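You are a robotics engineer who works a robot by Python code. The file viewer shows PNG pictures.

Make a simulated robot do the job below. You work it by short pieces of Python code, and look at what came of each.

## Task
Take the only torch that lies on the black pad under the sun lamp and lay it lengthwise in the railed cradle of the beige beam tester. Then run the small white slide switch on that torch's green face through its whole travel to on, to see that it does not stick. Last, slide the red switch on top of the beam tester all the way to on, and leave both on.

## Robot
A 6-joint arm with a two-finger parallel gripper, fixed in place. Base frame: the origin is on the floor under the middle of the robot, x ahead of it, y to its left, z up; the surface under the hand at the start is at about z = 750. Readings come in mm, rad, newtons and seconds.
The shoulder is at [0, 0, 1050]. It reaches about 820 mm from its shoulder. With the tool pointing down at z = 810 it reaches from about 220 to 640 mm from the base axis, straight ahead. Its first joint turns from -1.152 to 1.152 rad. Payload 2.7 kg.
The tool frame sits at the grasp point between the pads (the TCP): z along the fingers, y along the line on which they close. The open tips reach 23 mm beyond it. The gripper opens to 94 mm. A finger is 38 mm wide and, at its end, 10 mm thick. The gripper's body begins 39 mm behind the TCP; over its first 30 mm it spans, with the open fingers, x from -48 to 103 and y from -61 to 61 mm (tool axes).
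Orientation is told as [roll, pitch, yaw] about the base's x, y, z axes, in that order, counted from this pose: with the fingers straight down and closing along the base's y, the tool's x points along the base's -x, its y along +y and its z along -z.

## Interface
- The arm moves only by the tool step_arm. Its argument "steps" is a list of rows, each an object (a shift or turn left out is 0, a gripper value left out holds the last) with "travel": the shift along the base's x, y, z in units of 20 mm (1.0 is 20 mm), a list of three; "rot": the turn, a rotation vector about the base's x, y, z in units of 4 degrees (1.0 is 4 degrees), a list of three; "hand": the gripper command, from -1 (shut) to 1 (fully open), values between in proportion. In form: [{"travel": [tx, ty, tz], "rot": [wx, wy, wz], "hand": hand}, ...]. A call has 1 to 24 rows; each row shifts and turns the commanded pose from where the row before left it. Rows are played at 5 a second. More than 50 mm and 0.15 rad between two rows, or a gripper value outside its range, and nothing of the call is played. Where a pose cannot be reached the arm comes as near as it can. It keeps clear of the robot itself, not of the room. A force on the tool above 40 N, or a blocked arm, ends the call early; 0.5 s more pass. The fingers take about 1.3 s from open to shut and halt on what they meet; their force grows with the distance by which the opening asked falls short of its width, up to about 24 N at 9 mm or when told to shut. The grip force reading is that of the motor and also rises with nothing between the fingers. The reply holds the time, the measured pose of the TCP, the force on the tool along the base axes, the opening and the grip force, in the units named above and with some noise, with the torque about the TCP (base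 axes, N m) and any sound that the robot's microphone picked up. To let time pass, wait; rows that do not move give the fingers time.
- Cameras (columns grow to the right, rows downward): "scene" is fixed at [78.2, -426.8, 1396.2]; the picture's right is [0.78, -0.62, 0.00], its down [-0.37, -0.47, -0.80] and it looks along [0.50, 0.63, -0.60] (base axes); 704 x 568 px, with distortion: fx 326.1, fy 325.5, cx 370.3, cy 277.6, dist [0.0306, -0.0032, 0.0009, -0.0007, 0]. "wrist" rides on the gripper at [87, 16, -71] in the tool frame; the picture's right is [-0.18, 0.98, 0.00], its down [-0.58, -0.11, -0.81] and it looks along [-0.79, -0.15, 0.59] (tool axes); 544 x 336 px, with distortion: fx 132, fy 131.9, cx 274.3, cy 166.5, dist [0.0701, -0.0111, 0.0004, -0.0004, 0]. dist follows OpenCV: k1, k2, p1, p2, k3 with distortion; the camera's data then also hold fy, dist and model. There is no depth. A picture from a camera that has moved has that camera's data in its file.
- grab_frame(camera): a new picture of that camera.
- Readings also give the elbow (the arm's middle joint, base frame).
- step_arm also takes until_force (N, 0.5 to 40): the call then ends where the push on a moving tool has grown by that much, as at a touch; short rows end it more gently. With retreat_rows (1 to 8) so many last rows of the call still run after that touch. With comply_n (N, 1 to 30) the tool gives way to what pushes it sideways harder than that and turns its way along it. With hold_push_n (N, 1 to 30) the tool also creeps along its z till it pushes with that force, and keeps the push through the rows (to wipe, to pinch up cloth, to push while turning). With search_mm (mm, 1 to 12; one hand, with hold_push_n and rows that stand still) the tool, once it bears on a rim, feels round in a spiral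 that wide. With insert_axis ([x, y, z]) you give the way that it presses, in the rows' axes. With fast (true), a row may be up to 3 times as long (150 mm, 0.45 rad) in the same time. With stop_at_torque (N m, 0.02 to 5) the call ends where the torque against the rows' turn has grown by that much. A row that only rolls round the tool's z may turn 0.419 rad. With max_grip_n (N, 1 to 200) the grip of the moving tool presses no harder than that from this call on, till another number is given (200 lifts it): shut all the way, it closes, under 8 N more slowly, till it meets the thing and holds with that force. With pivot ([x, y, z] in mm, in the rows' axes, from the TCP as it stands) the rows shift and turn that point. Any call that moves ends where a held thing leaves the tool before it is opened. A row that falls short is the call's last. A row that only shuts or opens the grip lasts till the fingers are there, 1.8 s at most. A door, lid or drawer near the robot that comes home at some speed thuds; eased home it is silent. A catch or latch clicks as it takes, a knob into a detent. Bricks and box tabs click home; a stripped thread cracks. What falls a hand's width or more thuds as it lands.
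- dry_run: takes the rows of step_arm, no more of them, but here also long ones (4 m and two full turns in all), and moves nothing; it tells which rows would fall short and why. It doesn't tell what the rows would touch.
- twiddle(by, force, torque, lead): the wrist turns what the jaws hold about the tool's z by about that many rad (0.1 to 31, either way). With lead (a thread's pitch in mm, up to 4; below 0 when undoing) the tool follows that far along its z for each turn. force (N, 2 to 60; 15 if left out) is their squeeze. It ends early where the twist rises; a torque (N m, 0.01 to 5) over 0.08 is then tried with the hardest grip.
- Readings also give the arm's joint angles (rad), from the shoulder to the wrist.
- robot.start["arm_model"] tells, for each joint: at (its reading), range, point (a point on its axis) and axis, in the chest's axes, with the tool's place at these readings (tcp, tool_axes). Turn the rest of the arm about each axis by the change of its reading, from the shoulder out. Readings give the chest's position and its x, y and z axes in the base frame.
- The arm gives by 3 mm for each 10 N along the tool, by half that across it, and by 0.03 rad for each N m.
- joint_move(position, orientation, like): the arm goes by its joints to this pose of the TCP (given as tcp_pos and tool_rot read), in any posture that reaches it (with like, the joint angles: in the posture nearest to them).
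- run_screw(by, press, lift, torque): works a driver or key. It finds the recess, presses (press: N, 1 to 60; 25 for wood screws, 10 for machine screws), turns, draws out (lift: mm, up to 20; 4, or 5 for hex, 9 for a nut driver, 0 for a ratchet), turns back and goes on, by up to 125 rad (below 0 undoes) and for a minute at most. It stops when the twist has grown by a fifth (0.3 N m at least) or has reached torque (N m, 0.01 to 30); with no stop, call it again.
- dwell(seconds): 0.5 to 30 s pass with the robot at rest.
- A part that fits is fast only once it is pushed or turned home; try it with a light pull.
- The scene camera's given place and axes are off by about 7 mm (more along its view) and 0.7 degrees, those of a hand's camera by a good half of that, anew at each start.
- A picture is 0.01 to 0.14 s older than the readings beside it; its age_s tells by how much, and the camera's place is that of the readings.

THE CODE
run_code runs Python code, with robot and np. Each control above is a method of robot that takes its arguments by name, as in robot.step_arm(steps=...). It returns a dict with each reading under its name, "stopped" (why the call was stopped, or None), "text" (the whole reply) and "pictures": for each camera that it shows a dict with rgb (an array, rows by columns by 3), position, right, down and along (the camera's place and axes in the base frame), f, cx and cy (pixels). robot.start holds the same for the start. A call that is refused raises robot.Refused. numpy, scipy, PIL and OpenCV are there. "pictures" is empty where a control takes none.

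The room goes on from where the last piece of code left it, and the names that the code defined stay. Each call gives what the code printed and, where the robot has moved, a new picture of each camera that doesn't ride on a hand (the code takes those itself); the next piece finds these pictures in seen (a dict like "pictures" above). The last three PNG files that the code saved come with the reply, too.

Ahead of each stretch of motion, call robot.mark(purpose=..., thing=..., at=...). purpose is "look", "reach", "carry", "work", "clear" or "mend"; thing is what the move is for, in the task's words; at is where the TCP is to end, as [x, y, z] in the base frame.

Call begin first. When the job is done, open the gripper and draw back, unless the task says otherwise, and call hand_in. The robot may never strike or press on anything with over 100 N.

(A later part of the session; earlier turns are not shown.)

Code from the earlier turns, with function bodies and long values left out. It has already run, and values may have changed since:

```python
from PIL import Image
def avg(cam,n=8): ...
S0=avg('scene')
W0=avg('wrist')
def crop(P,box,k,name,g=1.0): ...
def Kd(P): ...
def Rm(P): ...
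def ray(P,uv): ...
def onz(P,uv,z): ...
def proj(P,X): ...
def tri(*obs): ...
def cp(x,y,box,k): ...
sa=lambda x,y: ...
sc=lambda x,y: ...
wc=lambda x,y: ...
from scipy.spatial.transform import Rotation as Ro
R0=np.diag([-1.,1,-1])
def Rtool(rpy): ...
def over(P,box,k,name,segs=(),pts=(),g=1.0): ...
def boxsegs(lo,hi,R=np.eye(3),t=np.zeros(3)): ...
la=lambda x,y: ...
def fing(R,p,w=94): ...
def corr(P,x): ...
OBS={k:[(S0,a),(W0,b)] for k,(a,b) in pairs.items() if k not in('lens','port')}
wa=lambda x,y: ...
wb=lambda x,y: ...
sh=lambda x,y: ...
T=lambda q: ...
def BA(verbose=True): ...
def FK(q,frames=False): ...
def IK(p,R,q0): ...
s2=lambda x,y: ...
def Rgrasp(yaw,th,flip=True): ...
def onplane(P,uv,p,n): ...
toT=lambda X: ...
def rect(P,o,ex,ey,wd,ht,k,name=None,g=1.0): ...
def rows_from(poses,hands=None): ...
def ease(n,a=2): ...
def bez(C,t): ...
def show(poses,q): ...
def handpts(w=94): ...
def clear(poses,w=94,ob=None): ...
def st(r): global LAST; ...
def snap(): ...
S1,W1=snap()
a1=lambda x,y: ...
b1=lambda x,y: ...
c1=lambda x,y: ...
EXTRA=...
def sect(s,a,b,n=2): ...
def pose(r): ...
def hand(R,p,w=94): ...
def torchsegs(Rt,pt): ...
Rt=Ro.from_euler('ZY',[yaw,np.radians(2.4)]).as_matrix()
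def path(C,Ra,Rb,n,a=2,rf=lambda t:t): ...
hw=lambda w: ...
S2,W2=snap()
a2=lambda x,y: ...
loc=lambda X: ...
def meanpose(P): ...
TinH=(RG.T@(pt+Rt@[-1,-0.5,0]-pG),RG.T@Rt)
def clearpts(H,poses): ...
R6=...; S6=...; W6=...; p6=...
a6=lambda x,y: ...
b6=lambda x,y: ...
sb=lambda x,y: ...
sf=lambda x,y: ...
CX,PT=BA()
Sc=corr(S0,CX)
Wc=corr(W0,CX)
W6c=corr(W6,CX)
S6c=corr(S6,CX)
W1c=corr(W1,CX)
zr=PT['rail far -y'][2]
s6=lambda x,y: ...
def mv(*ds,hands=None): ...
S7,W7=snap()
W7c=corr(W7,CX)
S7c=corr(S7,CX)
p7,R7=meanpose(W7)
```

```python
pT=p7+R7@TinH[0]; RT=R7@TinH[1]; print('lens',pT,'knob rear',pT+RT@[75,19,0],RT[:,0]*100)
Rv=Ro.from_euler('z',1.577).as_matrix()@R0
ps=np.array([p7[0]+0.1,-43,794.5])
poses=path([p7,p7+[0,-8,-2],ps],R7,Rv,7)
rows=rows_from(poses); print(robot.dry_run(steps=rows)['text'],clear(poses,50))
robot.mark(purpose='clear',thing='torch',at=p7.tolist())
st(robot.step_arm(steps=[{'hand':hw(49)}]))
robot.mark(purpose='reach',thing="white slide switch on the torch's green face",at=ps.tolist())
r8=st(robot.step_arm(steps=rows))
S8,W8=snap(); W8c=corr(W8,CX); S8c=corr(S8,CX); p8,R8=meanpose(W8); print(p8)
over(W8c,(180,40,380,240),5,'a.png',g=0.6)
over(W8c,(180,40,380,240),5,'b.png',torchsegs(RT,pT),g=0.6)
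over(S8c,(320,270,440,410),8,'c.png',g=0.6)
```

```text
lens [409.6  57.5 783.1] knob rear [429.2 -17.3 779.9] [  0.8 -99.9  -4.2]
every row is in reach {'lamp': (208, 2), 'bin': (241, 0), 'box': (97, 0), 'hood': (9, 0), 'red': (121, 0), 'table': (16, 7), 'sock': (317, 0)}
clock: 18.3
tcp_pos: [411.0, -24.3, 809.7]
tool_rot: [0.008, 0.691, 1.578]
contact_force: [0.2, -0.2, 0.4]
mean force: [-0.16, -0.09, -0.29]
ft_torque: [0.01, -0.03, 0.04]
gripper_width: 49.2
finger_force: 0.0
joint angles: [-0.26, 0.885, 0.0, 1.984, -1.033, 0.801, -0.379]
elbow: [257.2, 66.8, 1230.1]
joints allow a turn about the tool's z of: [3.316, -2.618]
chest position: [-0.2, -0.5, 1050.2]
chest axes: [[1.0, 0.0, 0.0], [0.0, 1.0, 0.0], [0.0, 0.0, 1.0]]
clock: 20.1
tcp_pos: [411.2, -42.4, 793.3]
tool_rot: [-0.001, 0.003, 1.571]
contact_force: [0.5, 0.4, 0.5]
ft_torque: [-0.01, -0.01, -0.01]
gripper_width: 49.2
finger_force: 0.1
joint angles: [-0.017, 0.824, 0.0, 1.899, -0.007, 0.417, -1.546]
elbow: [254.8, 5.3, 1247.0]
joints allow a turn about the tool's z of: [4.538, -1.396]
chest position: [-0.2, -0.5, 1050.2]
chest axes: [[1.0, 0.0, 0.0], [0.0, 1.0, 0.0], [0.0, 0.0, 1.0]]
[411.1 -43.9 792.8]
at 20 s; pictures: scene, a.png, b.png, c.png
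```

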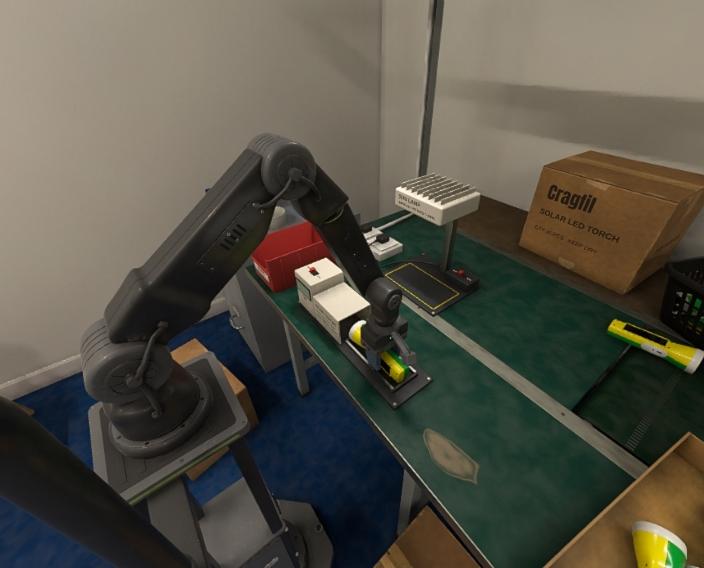

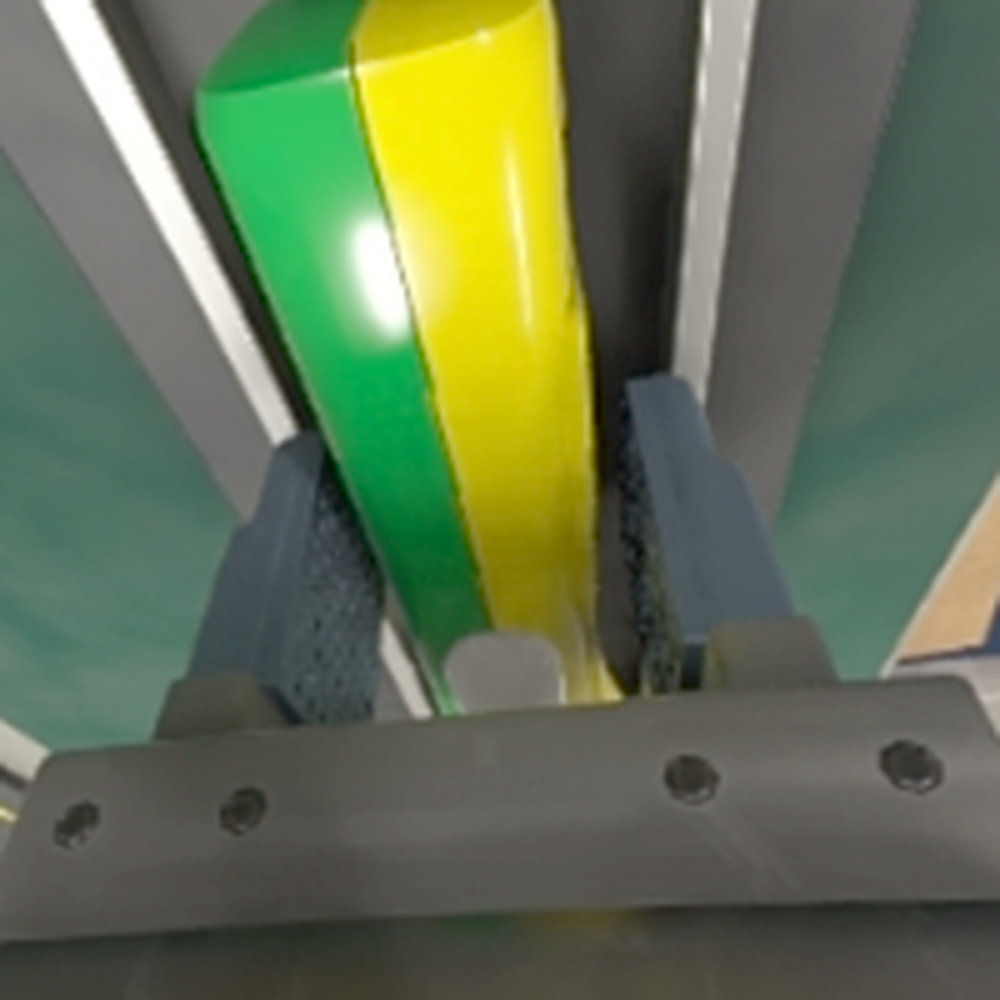

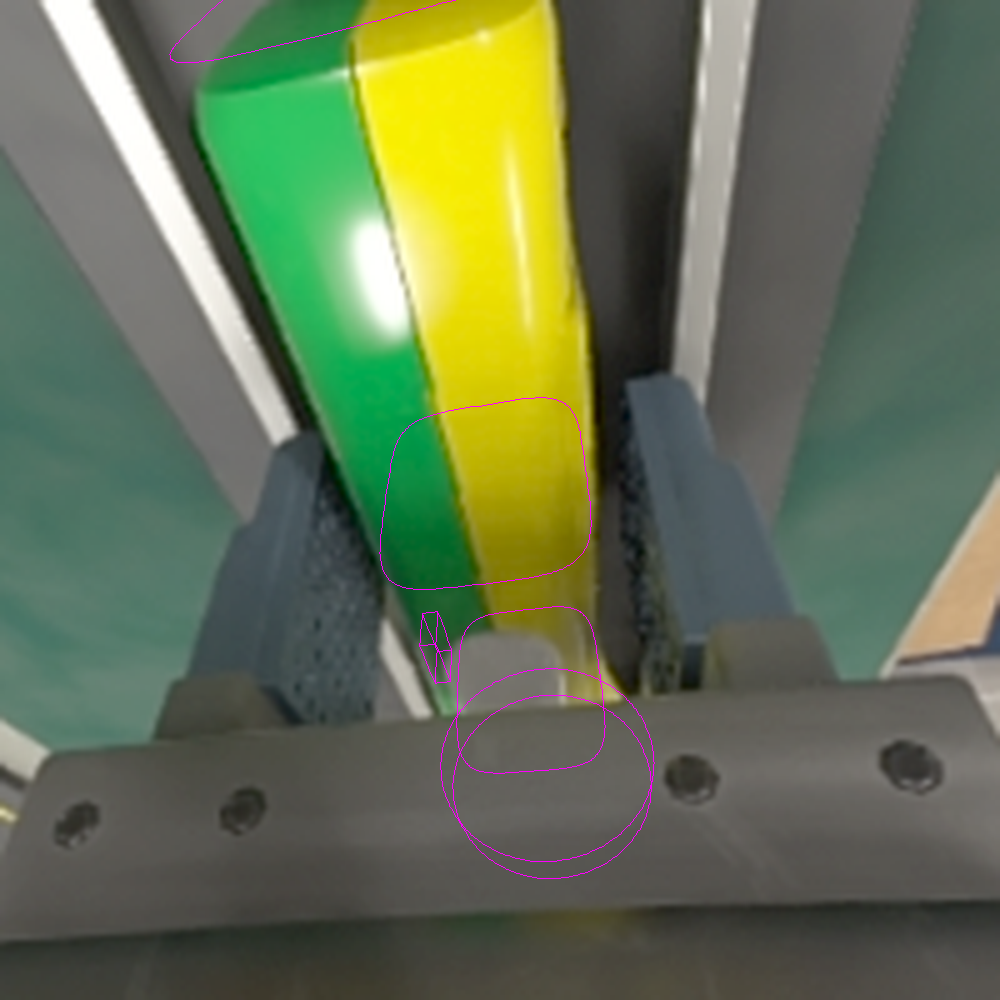

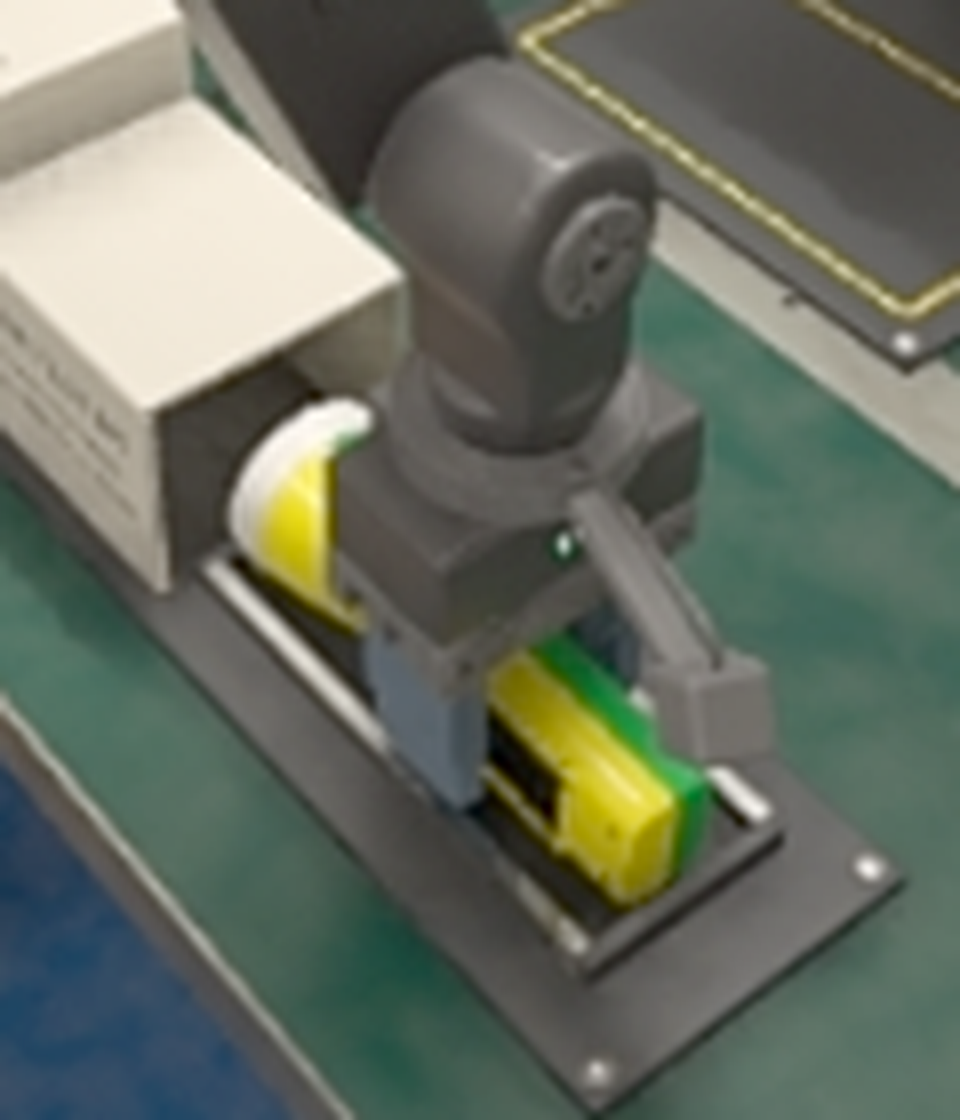

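```python
robot.mark(purpose='work',thing="white slide switch on the torch's green face",at=[411,-24,793])
r=st(robot.step_arm(steps=[{'hand':hw(36.8)}]))
if r['finger_force']<2:
    r9=st(robot.step_arm(steps=mv(*([(0,2,0)]*3+[(0,1.2,0)]*4+[(0,0.8,0)]*13)),until_force=6))
S9,W9=snap(); W9c=corr(W9,CX); S9c=corr(S9,CX); p9,R9=meanpose(W9); print(p9)
over(W9c,(180,0,380,200),5,'a.png',g=0.6)
over(S9c,(320,270,440,410),8,'c.png',g=0.6)
```

```text
clock: 20.9
tcp_pos: [411.3, -42.4, 793.3]
tool_rot: [-0.001, 0.003, 1.571]
contact_force: [-0.2, 0.5, 0.1]
mean force: [0.09, 0.15, -0.04]
ft_torque: [0.0, 0.03, 0.02]
gripper_width: 36.8
finger_force: 0.1
joint angles: [-0.017, 0.824, 0.0, 1.899, -0.009, 0.417, -1.546]
elbow: [254.8, 5.3, 1247.0]
joints allow a turn about the tool's z of: [4.538, -1.396]
chest position: [-0.2, -0.5, 1050.2]
chest axes: [[1.0, 0.0, 0.0], [0.0, 1.0, 0.0], [0.0, 0.0, 1.0]]
clock: 24.8
tcp_pos: [411.5, -26.6, 793.8]
tool_rot: [0.0, 0.002, 1.565]
contact_force: [-0.5, -2.6, 0.2]
ft_torque: [-0.04, 0.0, 0.0]
gripper_width: 36.8
finger_force: 0.0
joint angles: [-0.054, 0.822, 0.0, 1.904, -0.01, 0.415, -1.501]
elbow: [252.4, 15.4, 1245.3]
joints allow a turn about the tool's z of: [4.538, -1.396]
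chest position: [-0.2, -0.5, 1050.2]
chest axes: [[1.0, 0.0, 0.0], [0.0, 1.0, 0.0], [0.0, 0.0, 1.0]]
heard: click
stopped in row 17: the force on the tool changed by as much as was asked; the commanded pose now lies on the row's line, as far along as the tool got
[410.7 -28.6 794.8]
at 25 s; pictures: scene, a.png, c.png
```

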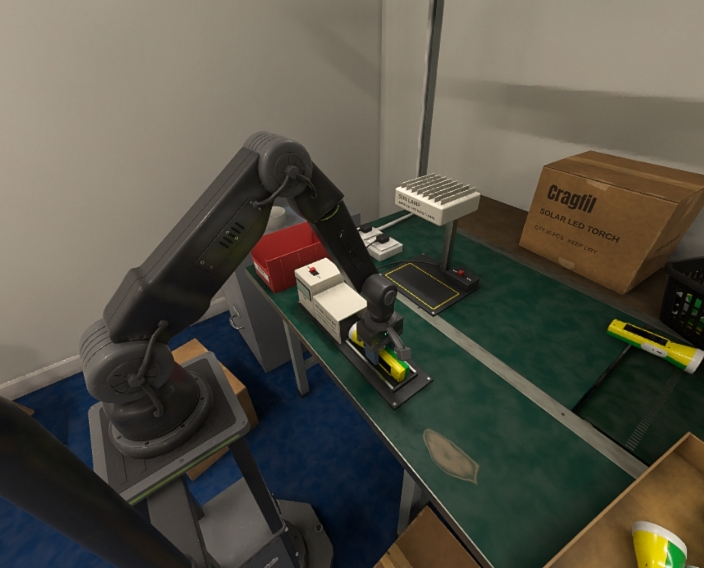

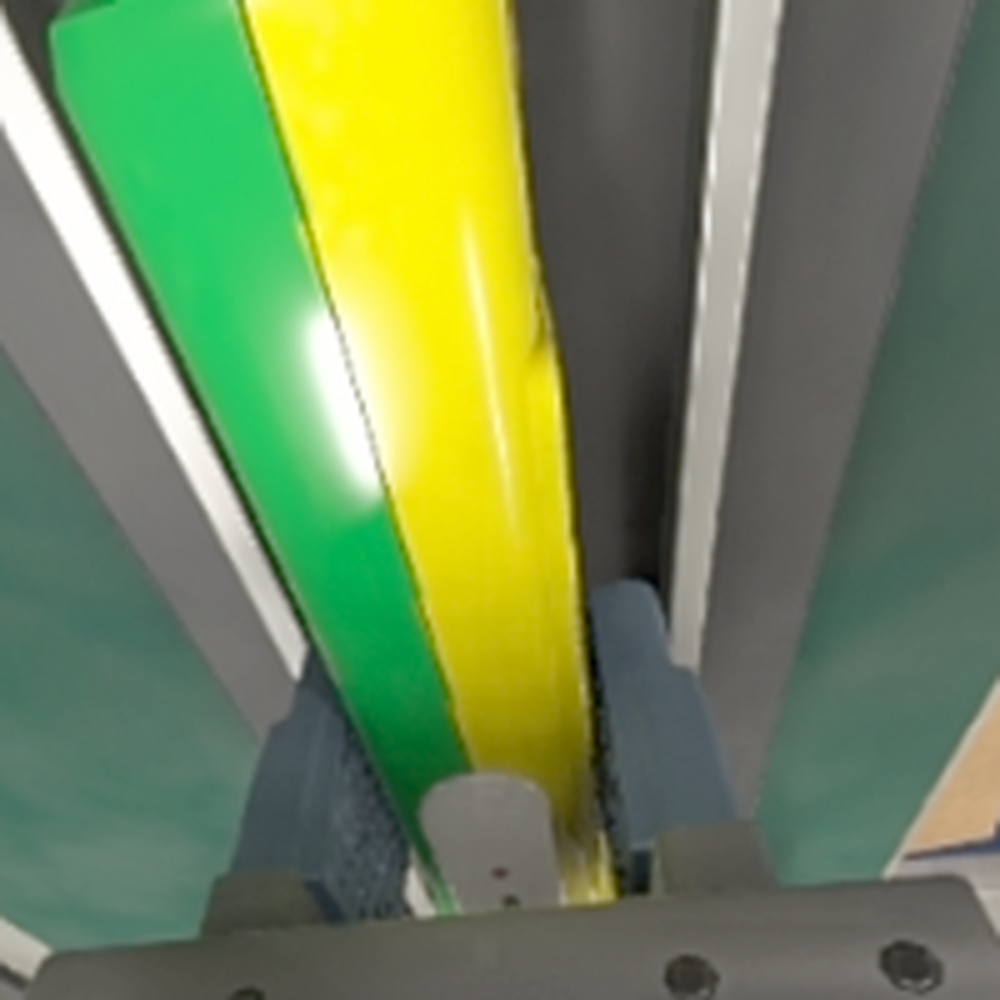

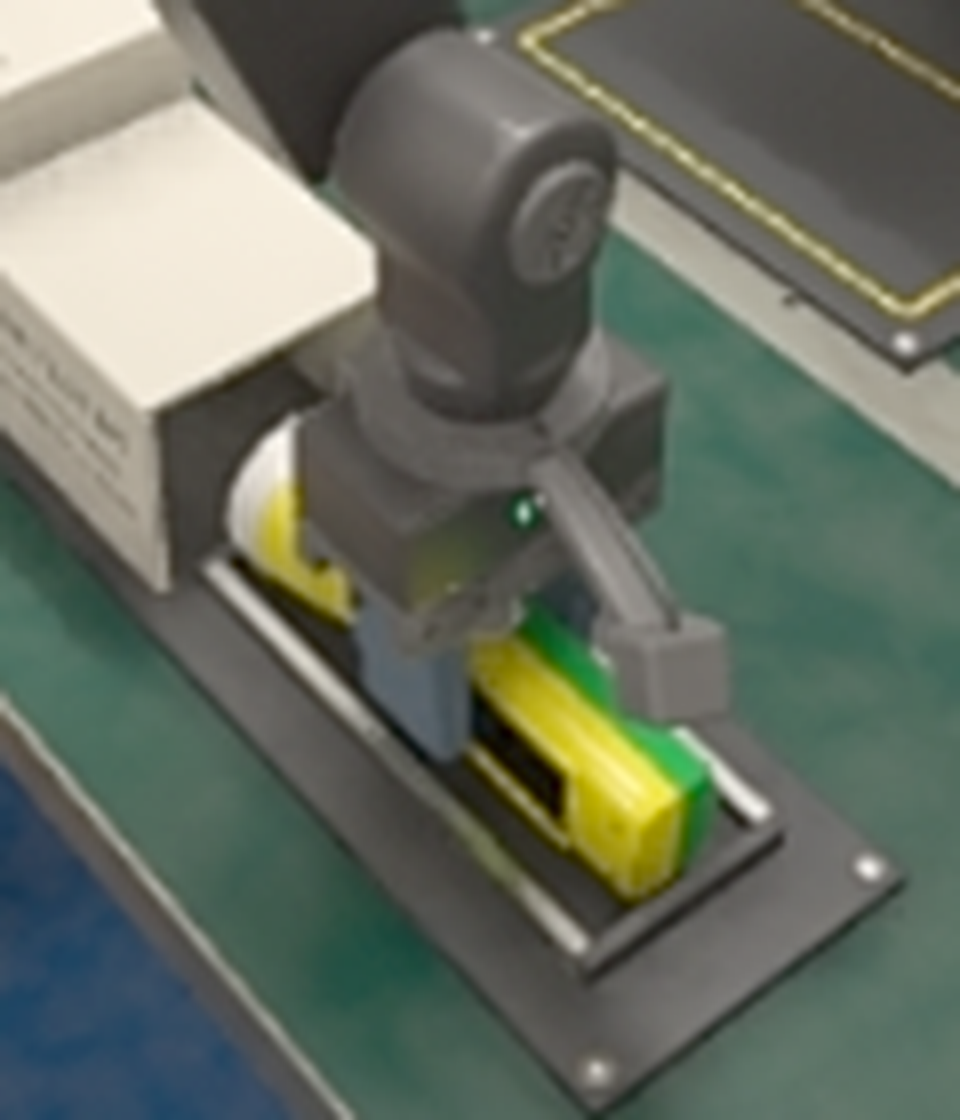

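```python
led=onz(W9c,a2(499,873),803.0); lt=R9.T@(led-p9); print('led in tool',lt,'pad edge ahead of led by',19+lt[0])
# knob relative to the led before the push
ledp=PT['led']
for k,u in {'knob base rear top':c1(345,462),'knob base front top':c1(362,700),'face front bottom':c1(255,778),'face rear bottom':c1(232,565),'slot front':c1(320,870)}.items():
    print(k,[Rt.T@(onplane(W1c,u,ledp+Rt@[0,g_,0],Rt[:,1])-ledp)+[0,0,23] for g_ in (14,16,18,20)])
a=rect(W1c,ledp+Rt@[20,16,-3],-Rt[:,0],-Rt[:,2],60,40,15,'a.png',0.5)
A=np.hstack([P['rgb'][290:350,325:385] for P in (S0,S8,S9)]); Image.fromarray((255*(A/255.)**0.6).astype(np.uint8)).resize((1260,420),Image.LANCZOS).save('b.png')
```

```text
led in tool [-15.4  -0.6  -8.2] pad edge ahead of led by 3.6075975087384595
knob base rear top [array([ 0.9, 14. , -2. ]), array([-1.6, 16. ,  3.2]), array([-4.1, 18. ,  8.4]), array([-6.6, 20. , 13.6])]
knob base front top [array([-13.5,  14. ,  -1.6]), array([-15.5,  16. ,   3.6]), array([-17.6,  18. ,   8.8]), array([-19.7,  20. ,  14.1])]
face front bottom [array([ -9.4,  14. , -20.6]), array([-11.6,  16. , -14.8]), array([-13.8,  18. ,  -9. ]), array([-16. ,  20. ,  -3.3])]
face rear bottom [array([  5.8,  14. , -22.3]), array([  3.1,  16. , -16.5]), array([  0.5,  18. , -10.7]), array([-2.2, 20. , -4.8])]
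slot front [array([-20.2,  14. , -10. ]), array([-22.1,  16. ,  -4.6]), array([-24. ,  18. ,   0.9]), array([-25.8,  20. ,   6.3])]
at 25 s; pictures: a.png, b.png
```

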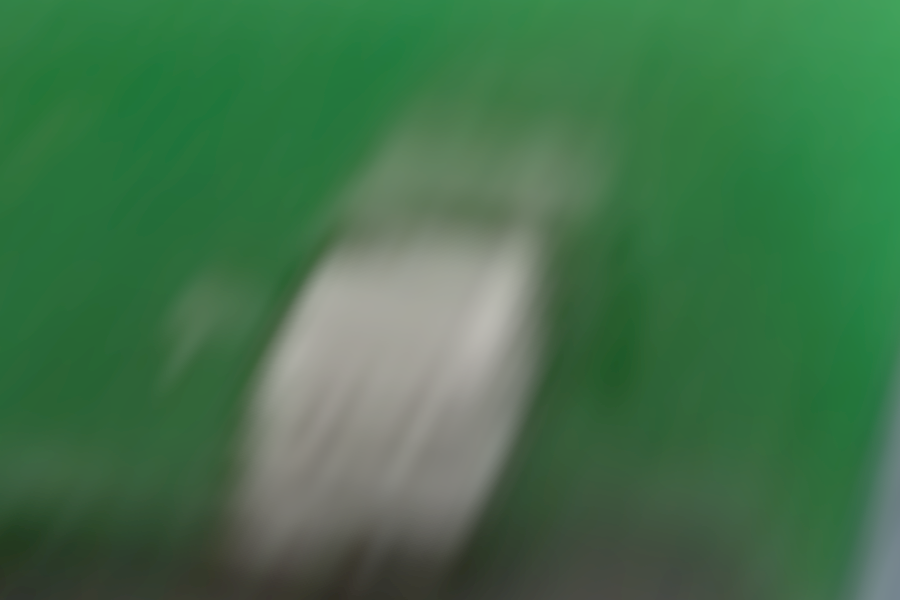

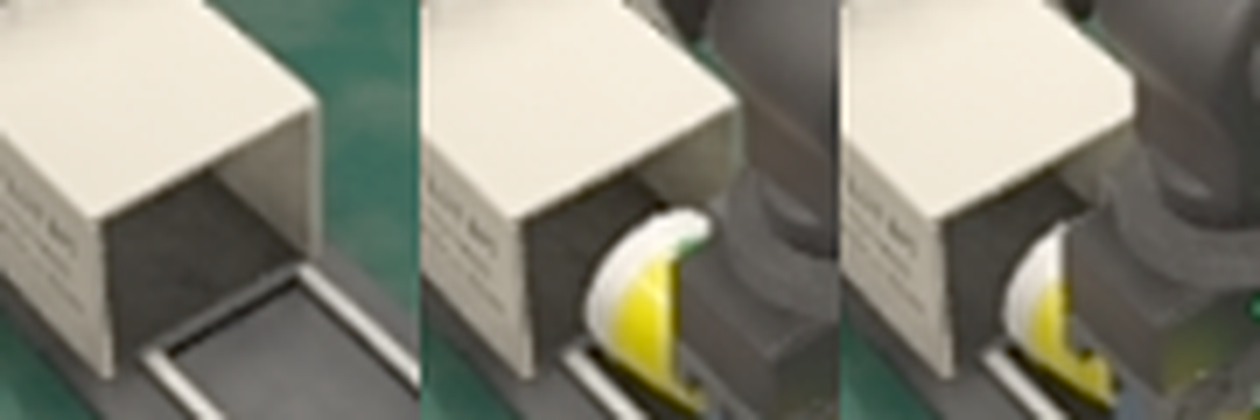

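```python
robot.mark(purpose='work',thing="white slide switch on the torch's green face",at=[411,-24,793])
r10=st(robot.step_arm(steps=mv(*([(0,0.7,0)]*10)),until_force=8))
S10,W10=snap(); W10c=corr(W10,CX); S10c=corr(S10,CX); p10,R10=meanpose(W10); print(p10)
over(W10c,(180,0,380,200),5,'a.png',g=0.6)
over(S10c,(320,270,440,410),8,'c.png',g=0.6)
```

```text
clock: 26.5
tcp_pos: [411.5, -26.9, 794.8]
tool_rot: [-0.002, 0.004, 1.565]
contact_force: [0.8, -2.6, 0.5]
ft_torque: [-0.03, -0.05, -0.06]
gripper_width: 36.8
finger_force: 0.8
joint angles: [-0.056, 0.819, 0.0, 1.908, -0.014, 0.414, -1.496]
elbow: [252.5, 12.4, 1247.2]
joints allow a turn about the tool's z of: [4.538, -1.396]
chest position: [-0.2, -0.5, 1050.2]
chest axes: [[1.0, 0.0, 0.0], [0.0, 1.0, 0.0], [0.0, 0.0, 1.0]]
stopped in row 6: the force on the tool changed by as much as was asked; the commanded pose now lies on the row's line, as far along as the tool got
[410.1 -28.6 794.9]
at 26 s; pictures: scene, a.png, c.png
```

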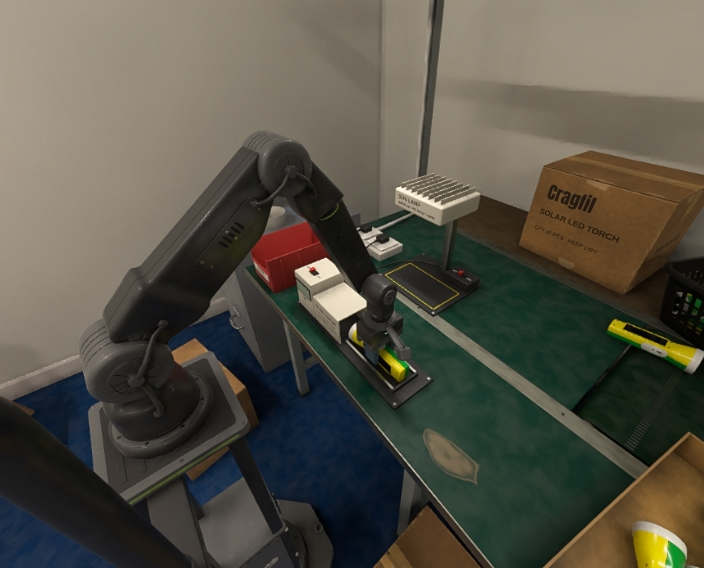

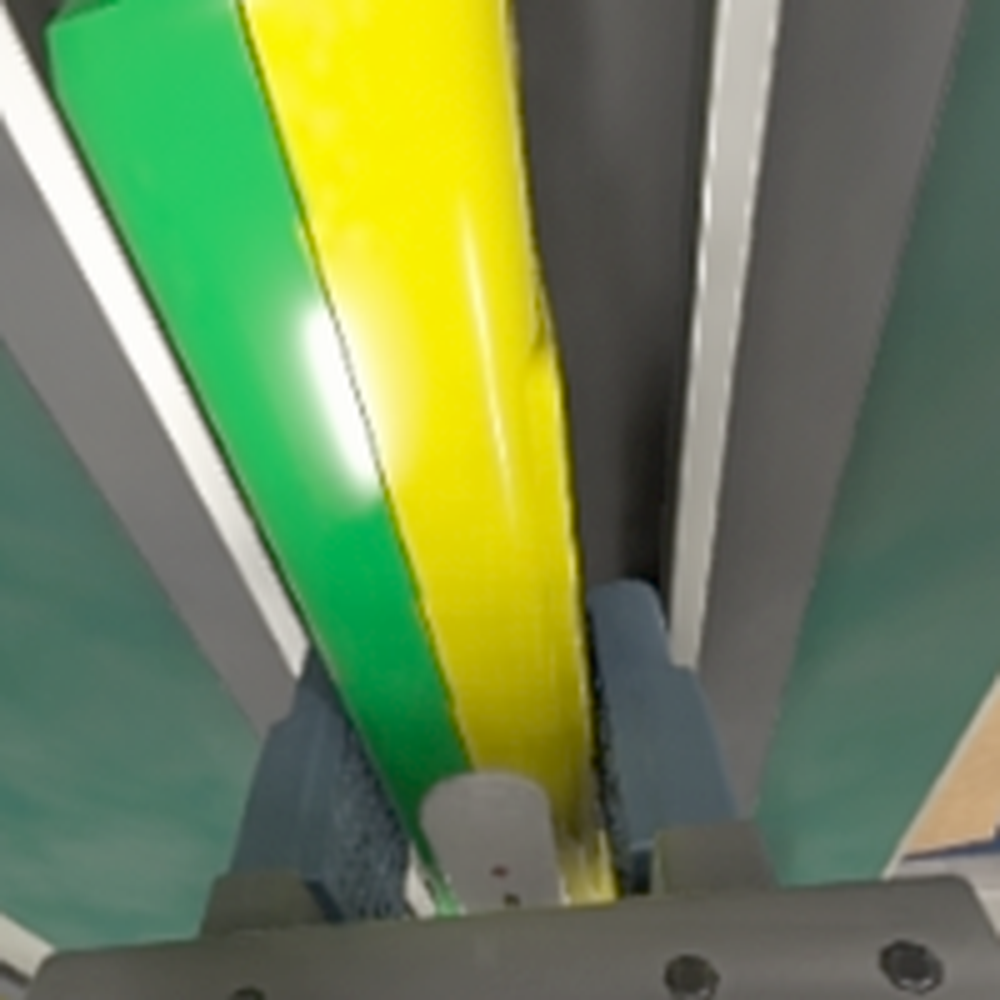

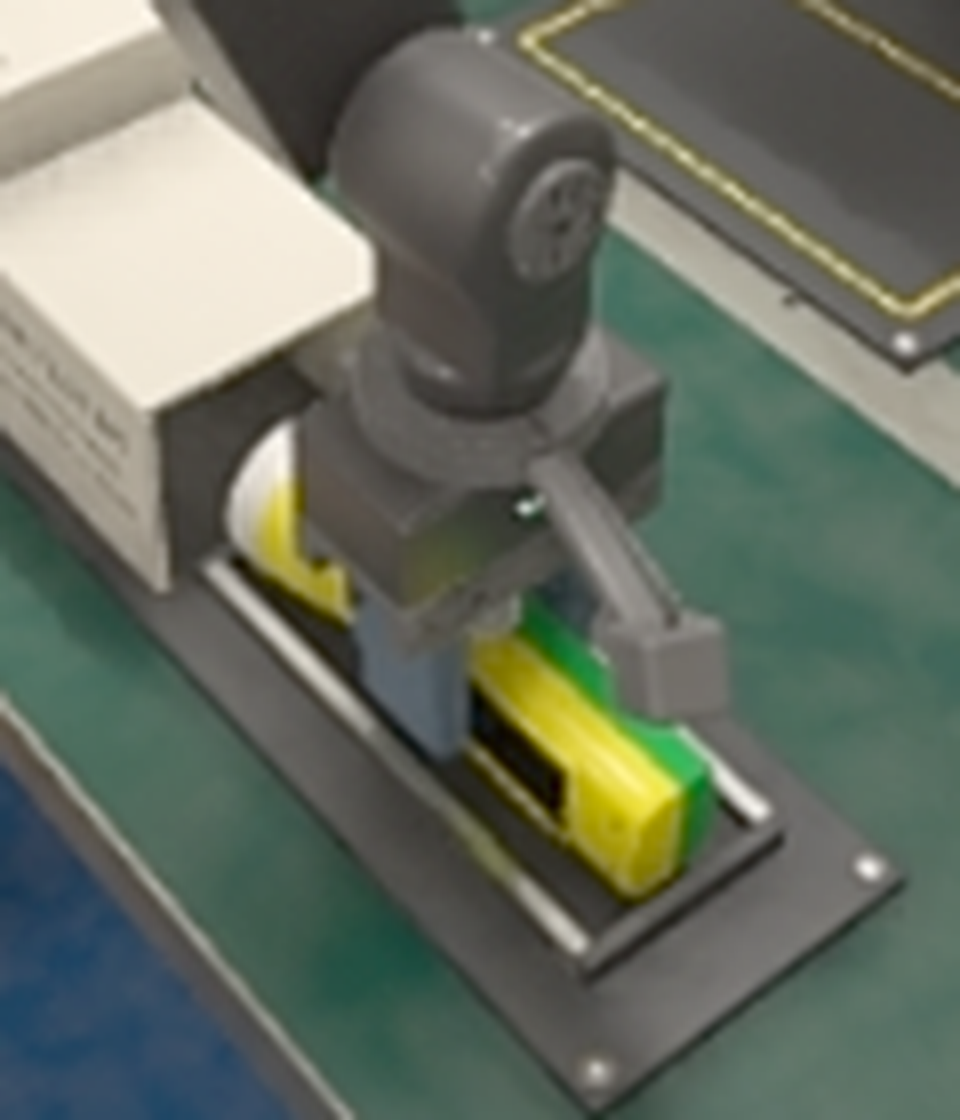

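```python
pa=pose(r10)[0]; Rv=Ro.from_euler('z',np.pi/2).as_matrix()@R0
pv=np.array([448,48,897.])
pb=pa+[0,-1.5,0]
poses=path([pb,pb+[0,0,55],pb+[0,10,88],pv],R10,Rv,9)
print([p for p,R in poses],clear(poses,54))
rows=mv((0,-1.5,0),(0,0,0),hands=[hw(54),None])+rows_from(poses)
print(robot.dry_run(steps=rows)['text'])
robot.mark(purpose='clear',thing='torch',at=pv.tolist())
r11=st(robot.step_arm(steps=rows))
S11,W11=snap(); W11c=corr(W11,CX); S11c=corr(S11,CX); p11,R11=meanpose(W11); print(p11)
over(W11c,(180,0,380,200),5,'a.png',g=0.7)
over(S11c,(320,270,440,410),8,'c.png',g=0.6)
print(proj(W11c,[429,-3,784]))
```

```text
[array([411.5, -28.4, 794.8]), array([411.5, -28.3, 802.5]), array([411.6, -27.7, 817. ]), array([412.4, -24.9, 836.6]), array([414.4, -19.2, 853.6]), array([418.3,  -9.9, 868.1]), array([424.8,   3.8, 880.1]), array([434.5,  22.9, 889.8]), array([443. ,  38.9, 894.8]), array([448.,  48., 897.])] {'lamp': (157, 9), 'bin': (274, 9), 'box': (125, 9), 'hood': (38, 8), 'red': (152, 9), 'table': (16, 0), 'sock': (308, 9)}
every row is in reach
clock: 29.0
tcp_pos: [447.5, 48.0, 895.9]
tool_rot: [-0.001, -0.004, 1.582]
contact_force: [0.9, -0.4, 0.5]
ft_torque: [0.02, 0.0, -0.01]
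gripper_width: 53.8
finger_force: 0.0
joint angles: [-0.213, 0.642, 0.0, 1.773, 0.007, 0.726, -1.372]
elbow: [211.4, 45.2, 1289.0]
joints allow a turn about the tool's z of: [4.363, -1.571]
chest position: [-0.2, -0.5, 1050.2]
chest axes: [[1.0, 0.0, 0.0], [0.0, 1.0, 0.0], [0.0, 0.0, 1.0]]
[447.   47.5 895.9]
[[286.6  29.1]]
at 29 s; pictures: scene, a.png, c.png
```

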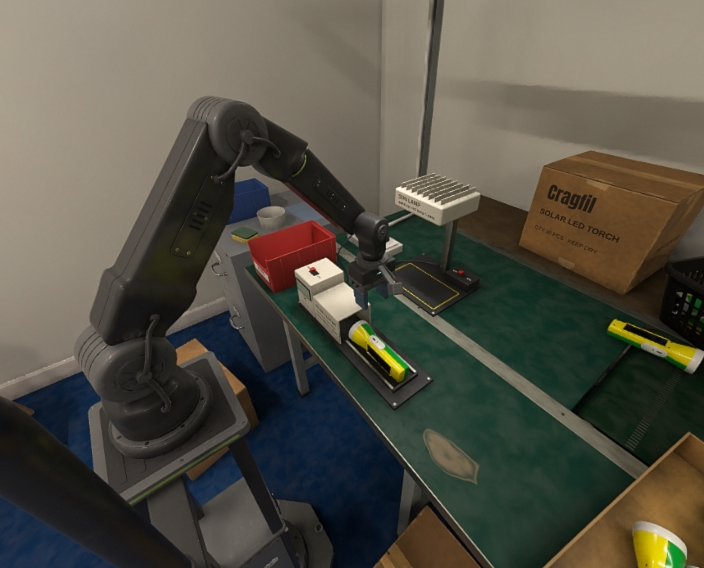

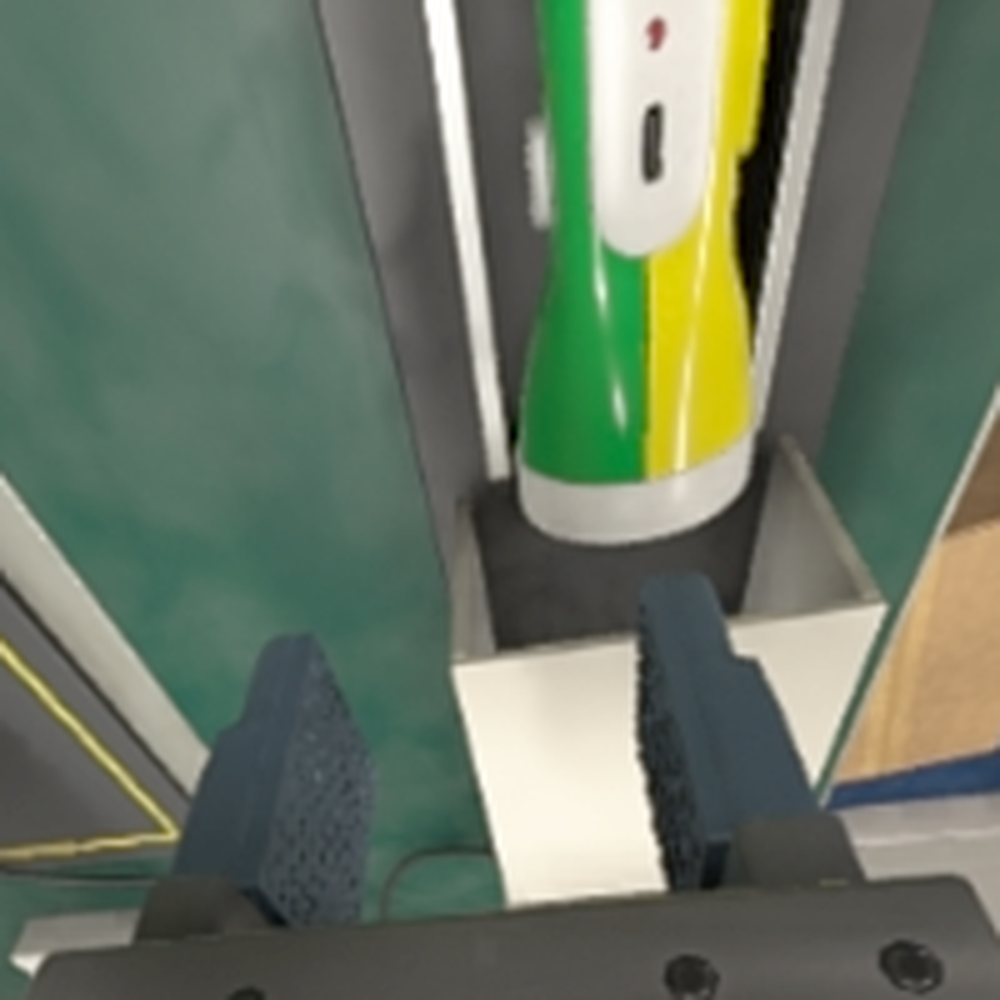

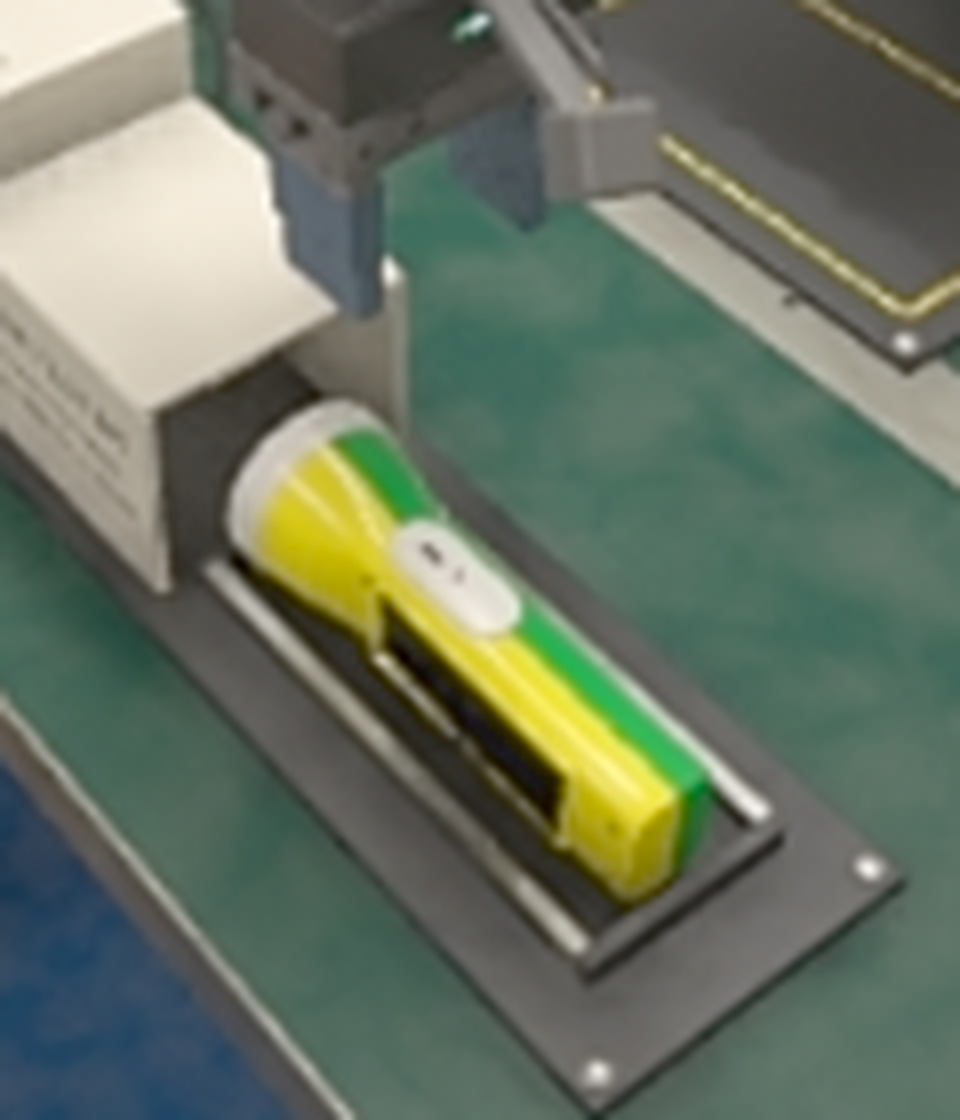

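```python
led11=onz(W11c,a2(656,35),802.6); usb11=onz(W11c,a2(653,143),803); print(led11,usb11)
for k,u in {'rear':a2(536,119),'front':a2(542,228)}.items(): print(k,onz(W11c,u,784)-led11)
W2c=corr(W2,CX); k2=lambda x,y:cp(x,y,(250,125),16)
for k,u in {'rear':k2(215,350),'front':k2(232,532)}.items(): print('before',k,Rt.T@(onz(W2c,u,784)-onz(W2c,a2(487,720),802.6)))
crop(W11,(265,0,335,70),14,'a.png',0.8)
print('hood',onz(W11c,a2(454,663),835.7),onz(W11c,a2(886,605),835.7))
```

```text
[410.2 -14.5 802.6] [410.   -3.3 803. ]
rear [ 18.3   8.1 -18.6]
front [ 18.4  22.7 -18.6]
before rear [ -1.6  19.9 -18.7]
before front [-15.8  20.7 -19.3]
hood [458.5  71.1 835.7] [359.8  72.6 835.7]
at 29 s; pictures: a.png
```

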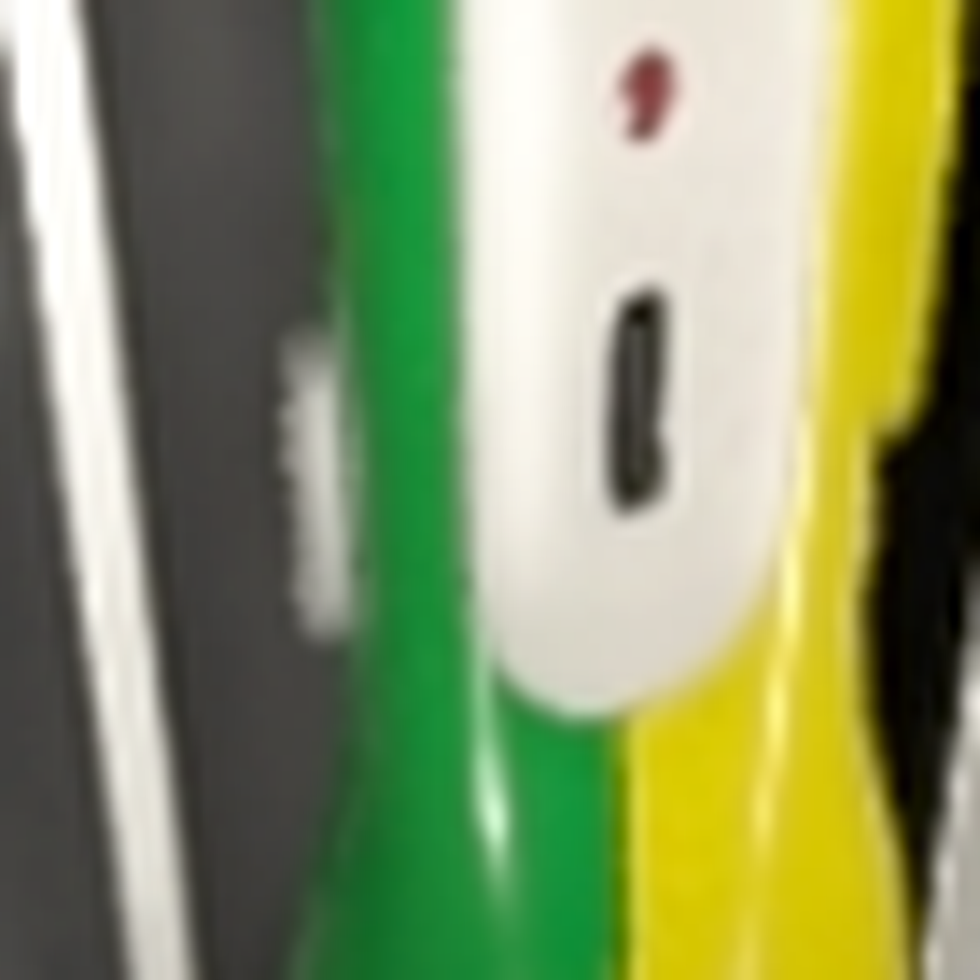

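```python
pr=np.array([394,274,910.]); cur=pose(r11)
poses=path([cur[0],(450,120,935),(398,262,945),pr],cur[1],Rv,10)
print([p for p,R in poses],clear(poses,30))
rows=rows_from(poses,[-1]+[None]*9); print(robot.dry_run(steps=rows)['text'])
robot.mark(purpose='reach',thing='red switch on top of the beam tester',at=pr.tolist())
r12=st(robot.step_arm(steps=rows))
S12,W12=snap(); W12c=corr(W12,CX); S12c=corr(S12,CX); p12,R12=meanpose(W12); print(p12)
over(W12c,(180,0,380,200),5,'a.png',g=1.0)
over(S12c,(280,220,370,320),10,'c.png',g=0.8)
rect(W12c,(430,285,869.3),(0,-1,0),(-1,0,0),95,70,10,'b.png')
```

```text
[array([447.5,  48. , 895.9]), array([447.5,  57.4, 900.6]), array([446.1,  77.9, 909.2]), array([440.8, 112. , 919.5]), array([432.7, 148. , 926.8]), array([423.2, 183.5, 930.7]), array([413.3, 216.2, 931.2]), array([404.4, 243.8, 928.1]), array([397.5, 263.8, 921. ]), array([394.7, 271.8, 914.1]), array([394., 274., 910.])] {'lamp': (157, 1), 'bin': (68, 10), 'box': (17, 10), 'hood': (37, 0), 'red': (9, 10), 'table': (117, 0), 'sock': (261, 6)}
every row is in reach
clock: 31.5
tcp_pos: [394.5, 273.8, 911.1]
tool_rot: [0.001, -0.001, 1.57]
contact_force: [0.2, -0.8, 0.5]
ft_torque: [-0.01, -0.01, 0.01]
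gripper_width: 0.2
finger_force: 18.2
joint angles: [-0.709, 0.684, 0.0, 1.635, 0.0, 0.822, -0.864]
elbow: [168.8, 144.9, 1278.9]
joints allow a turn about the tool's z of: [3.84, -2.094]
chest position: [-0.2, -0.5, 1050.2]
chest axes: [[1.0, 0.0, 0.0], [0.0, 1.0, 0.0], [0.0, 0.0, 1.0]]
[393.4 273.3 910.6]
at 31 s; pictures: scene, a.png, c.png, b.png
```

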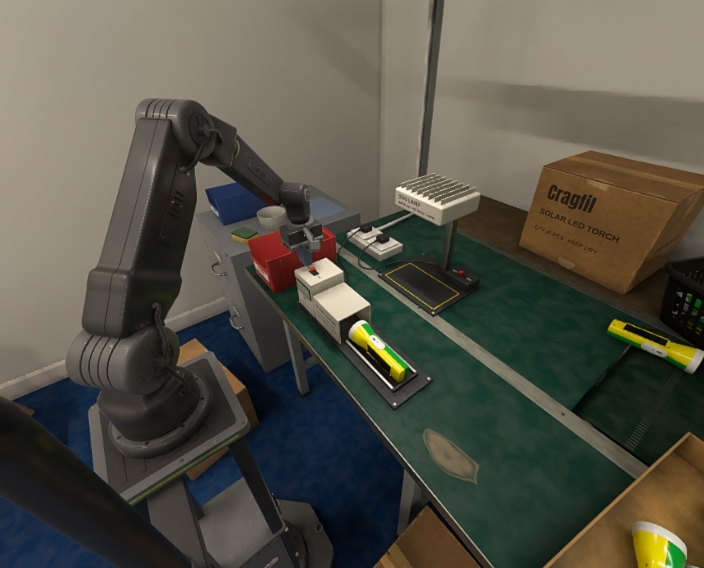

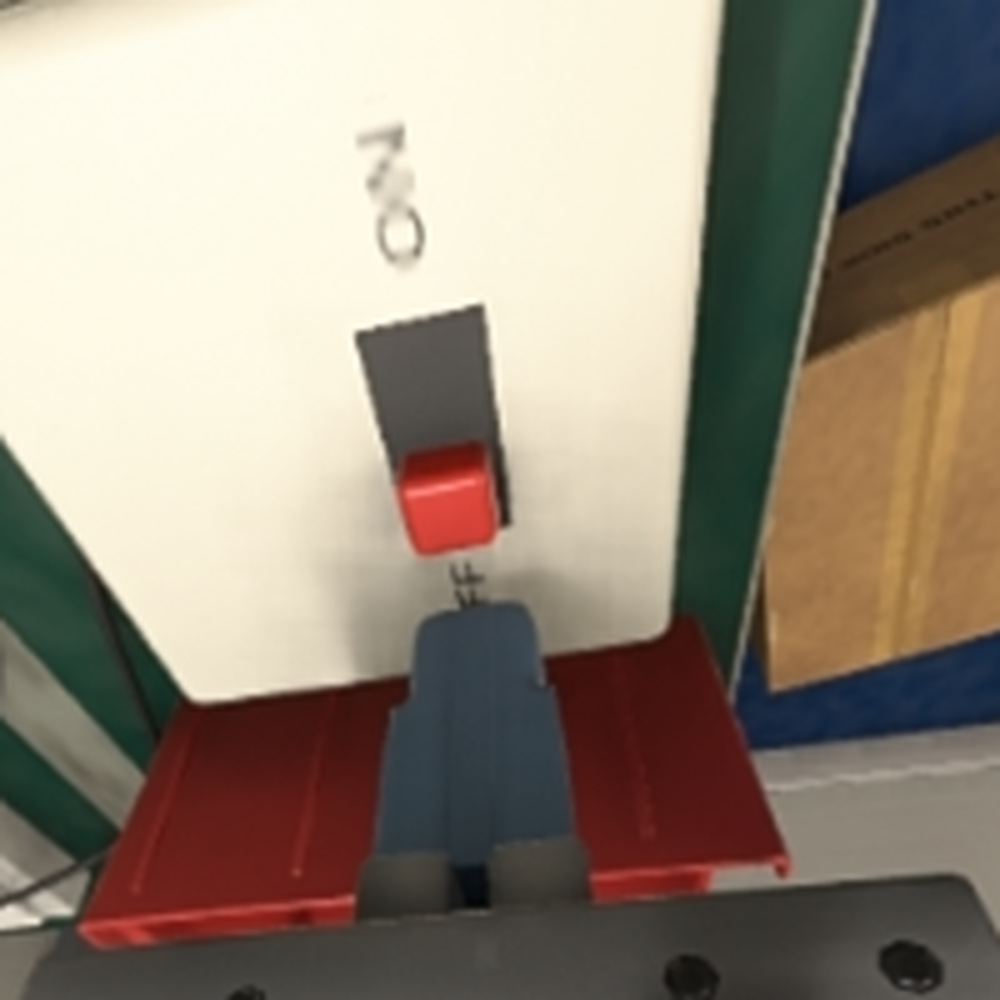

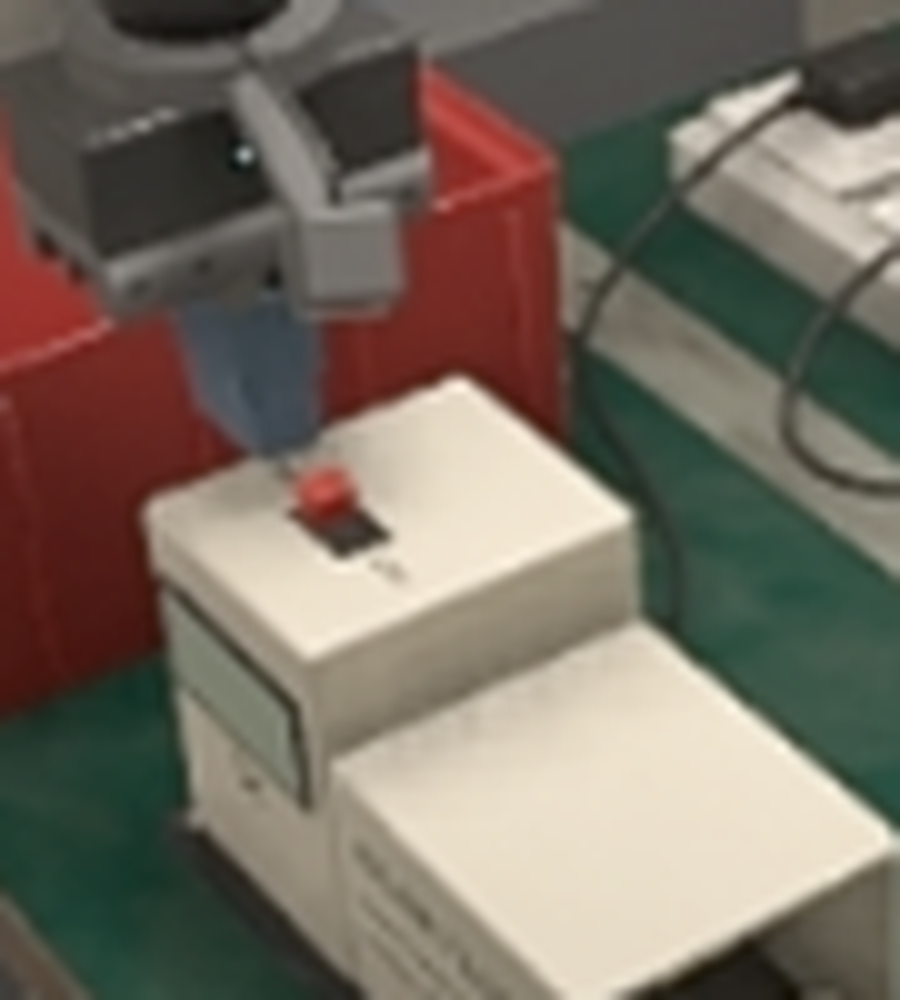

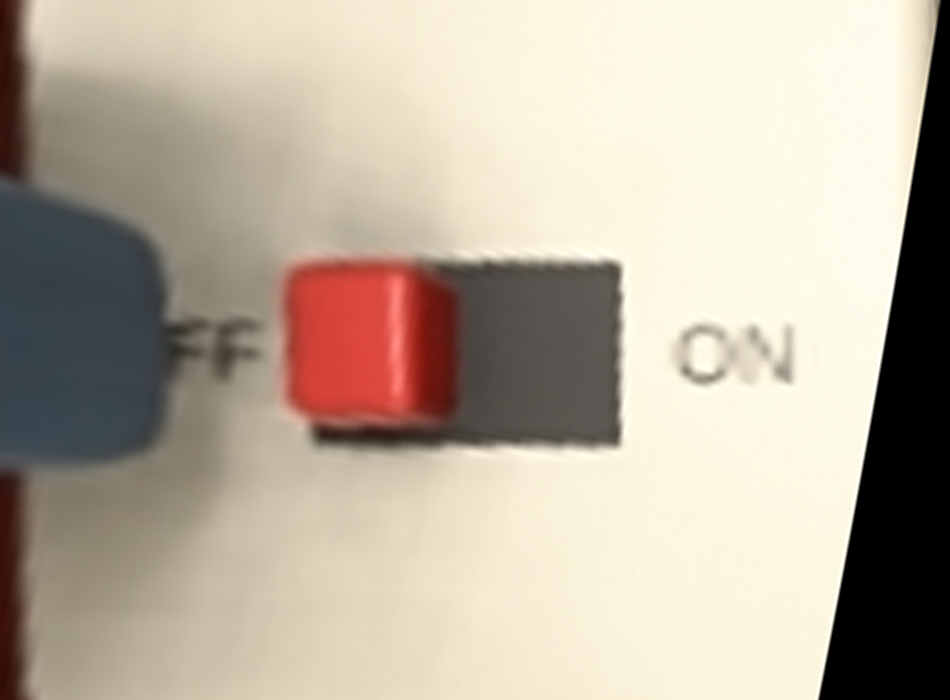

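```python
s12=lambda x,y:cp(x,y,(280,220),10)
for k,(u,v,w_) in {'slot -y far':(a2(356,332),s12(392,539),wc(745,368)),'slot -y near':(a2(484,305),s12(342,560),wc(728,336)),'slot +y near':(a2(512,524),s12(287,513),wc(793,324)),'top':(a2(452,520),s12(322,480),wc(777,355))}.items():
    print(k,tri((W12c,u),(S12c,v)),tri((W12c,u),(Wc,w_)))
print('knob top rear',onz(W12c,a2(460,549),881.5),'tip edge',onz(W12c,a2(475,606),p12[2]-23))
```

```text
slot -y far (array([403.3, 222.5, 870.7]), [0.2, 0.2]) (array([402.6, 221.6, 875. ]), [0.4, 0.4])
slot -y near (array([386.3, 221.8, 872. ]), [1.3, 1.3]) (array([385.5, 221.9, 875.4]), [0.5, 0.5])
slot +y near (array([386.4, 251.6, 871. ]), [1.3, 1.3]) (array([385.3, 250.7, 874.7]), [0.1, 0.1])
top (array([394.6, 243.3, 882.8]), [0.9, 0.9]) (array([393. , 242.6, 884.2]), [0.8, 0.8])
knob top rear [393.7 249.4 881.5] tip edge [392.5 255.9 887.6]
at 31 s; pictures: none, as the robot has not moved
```

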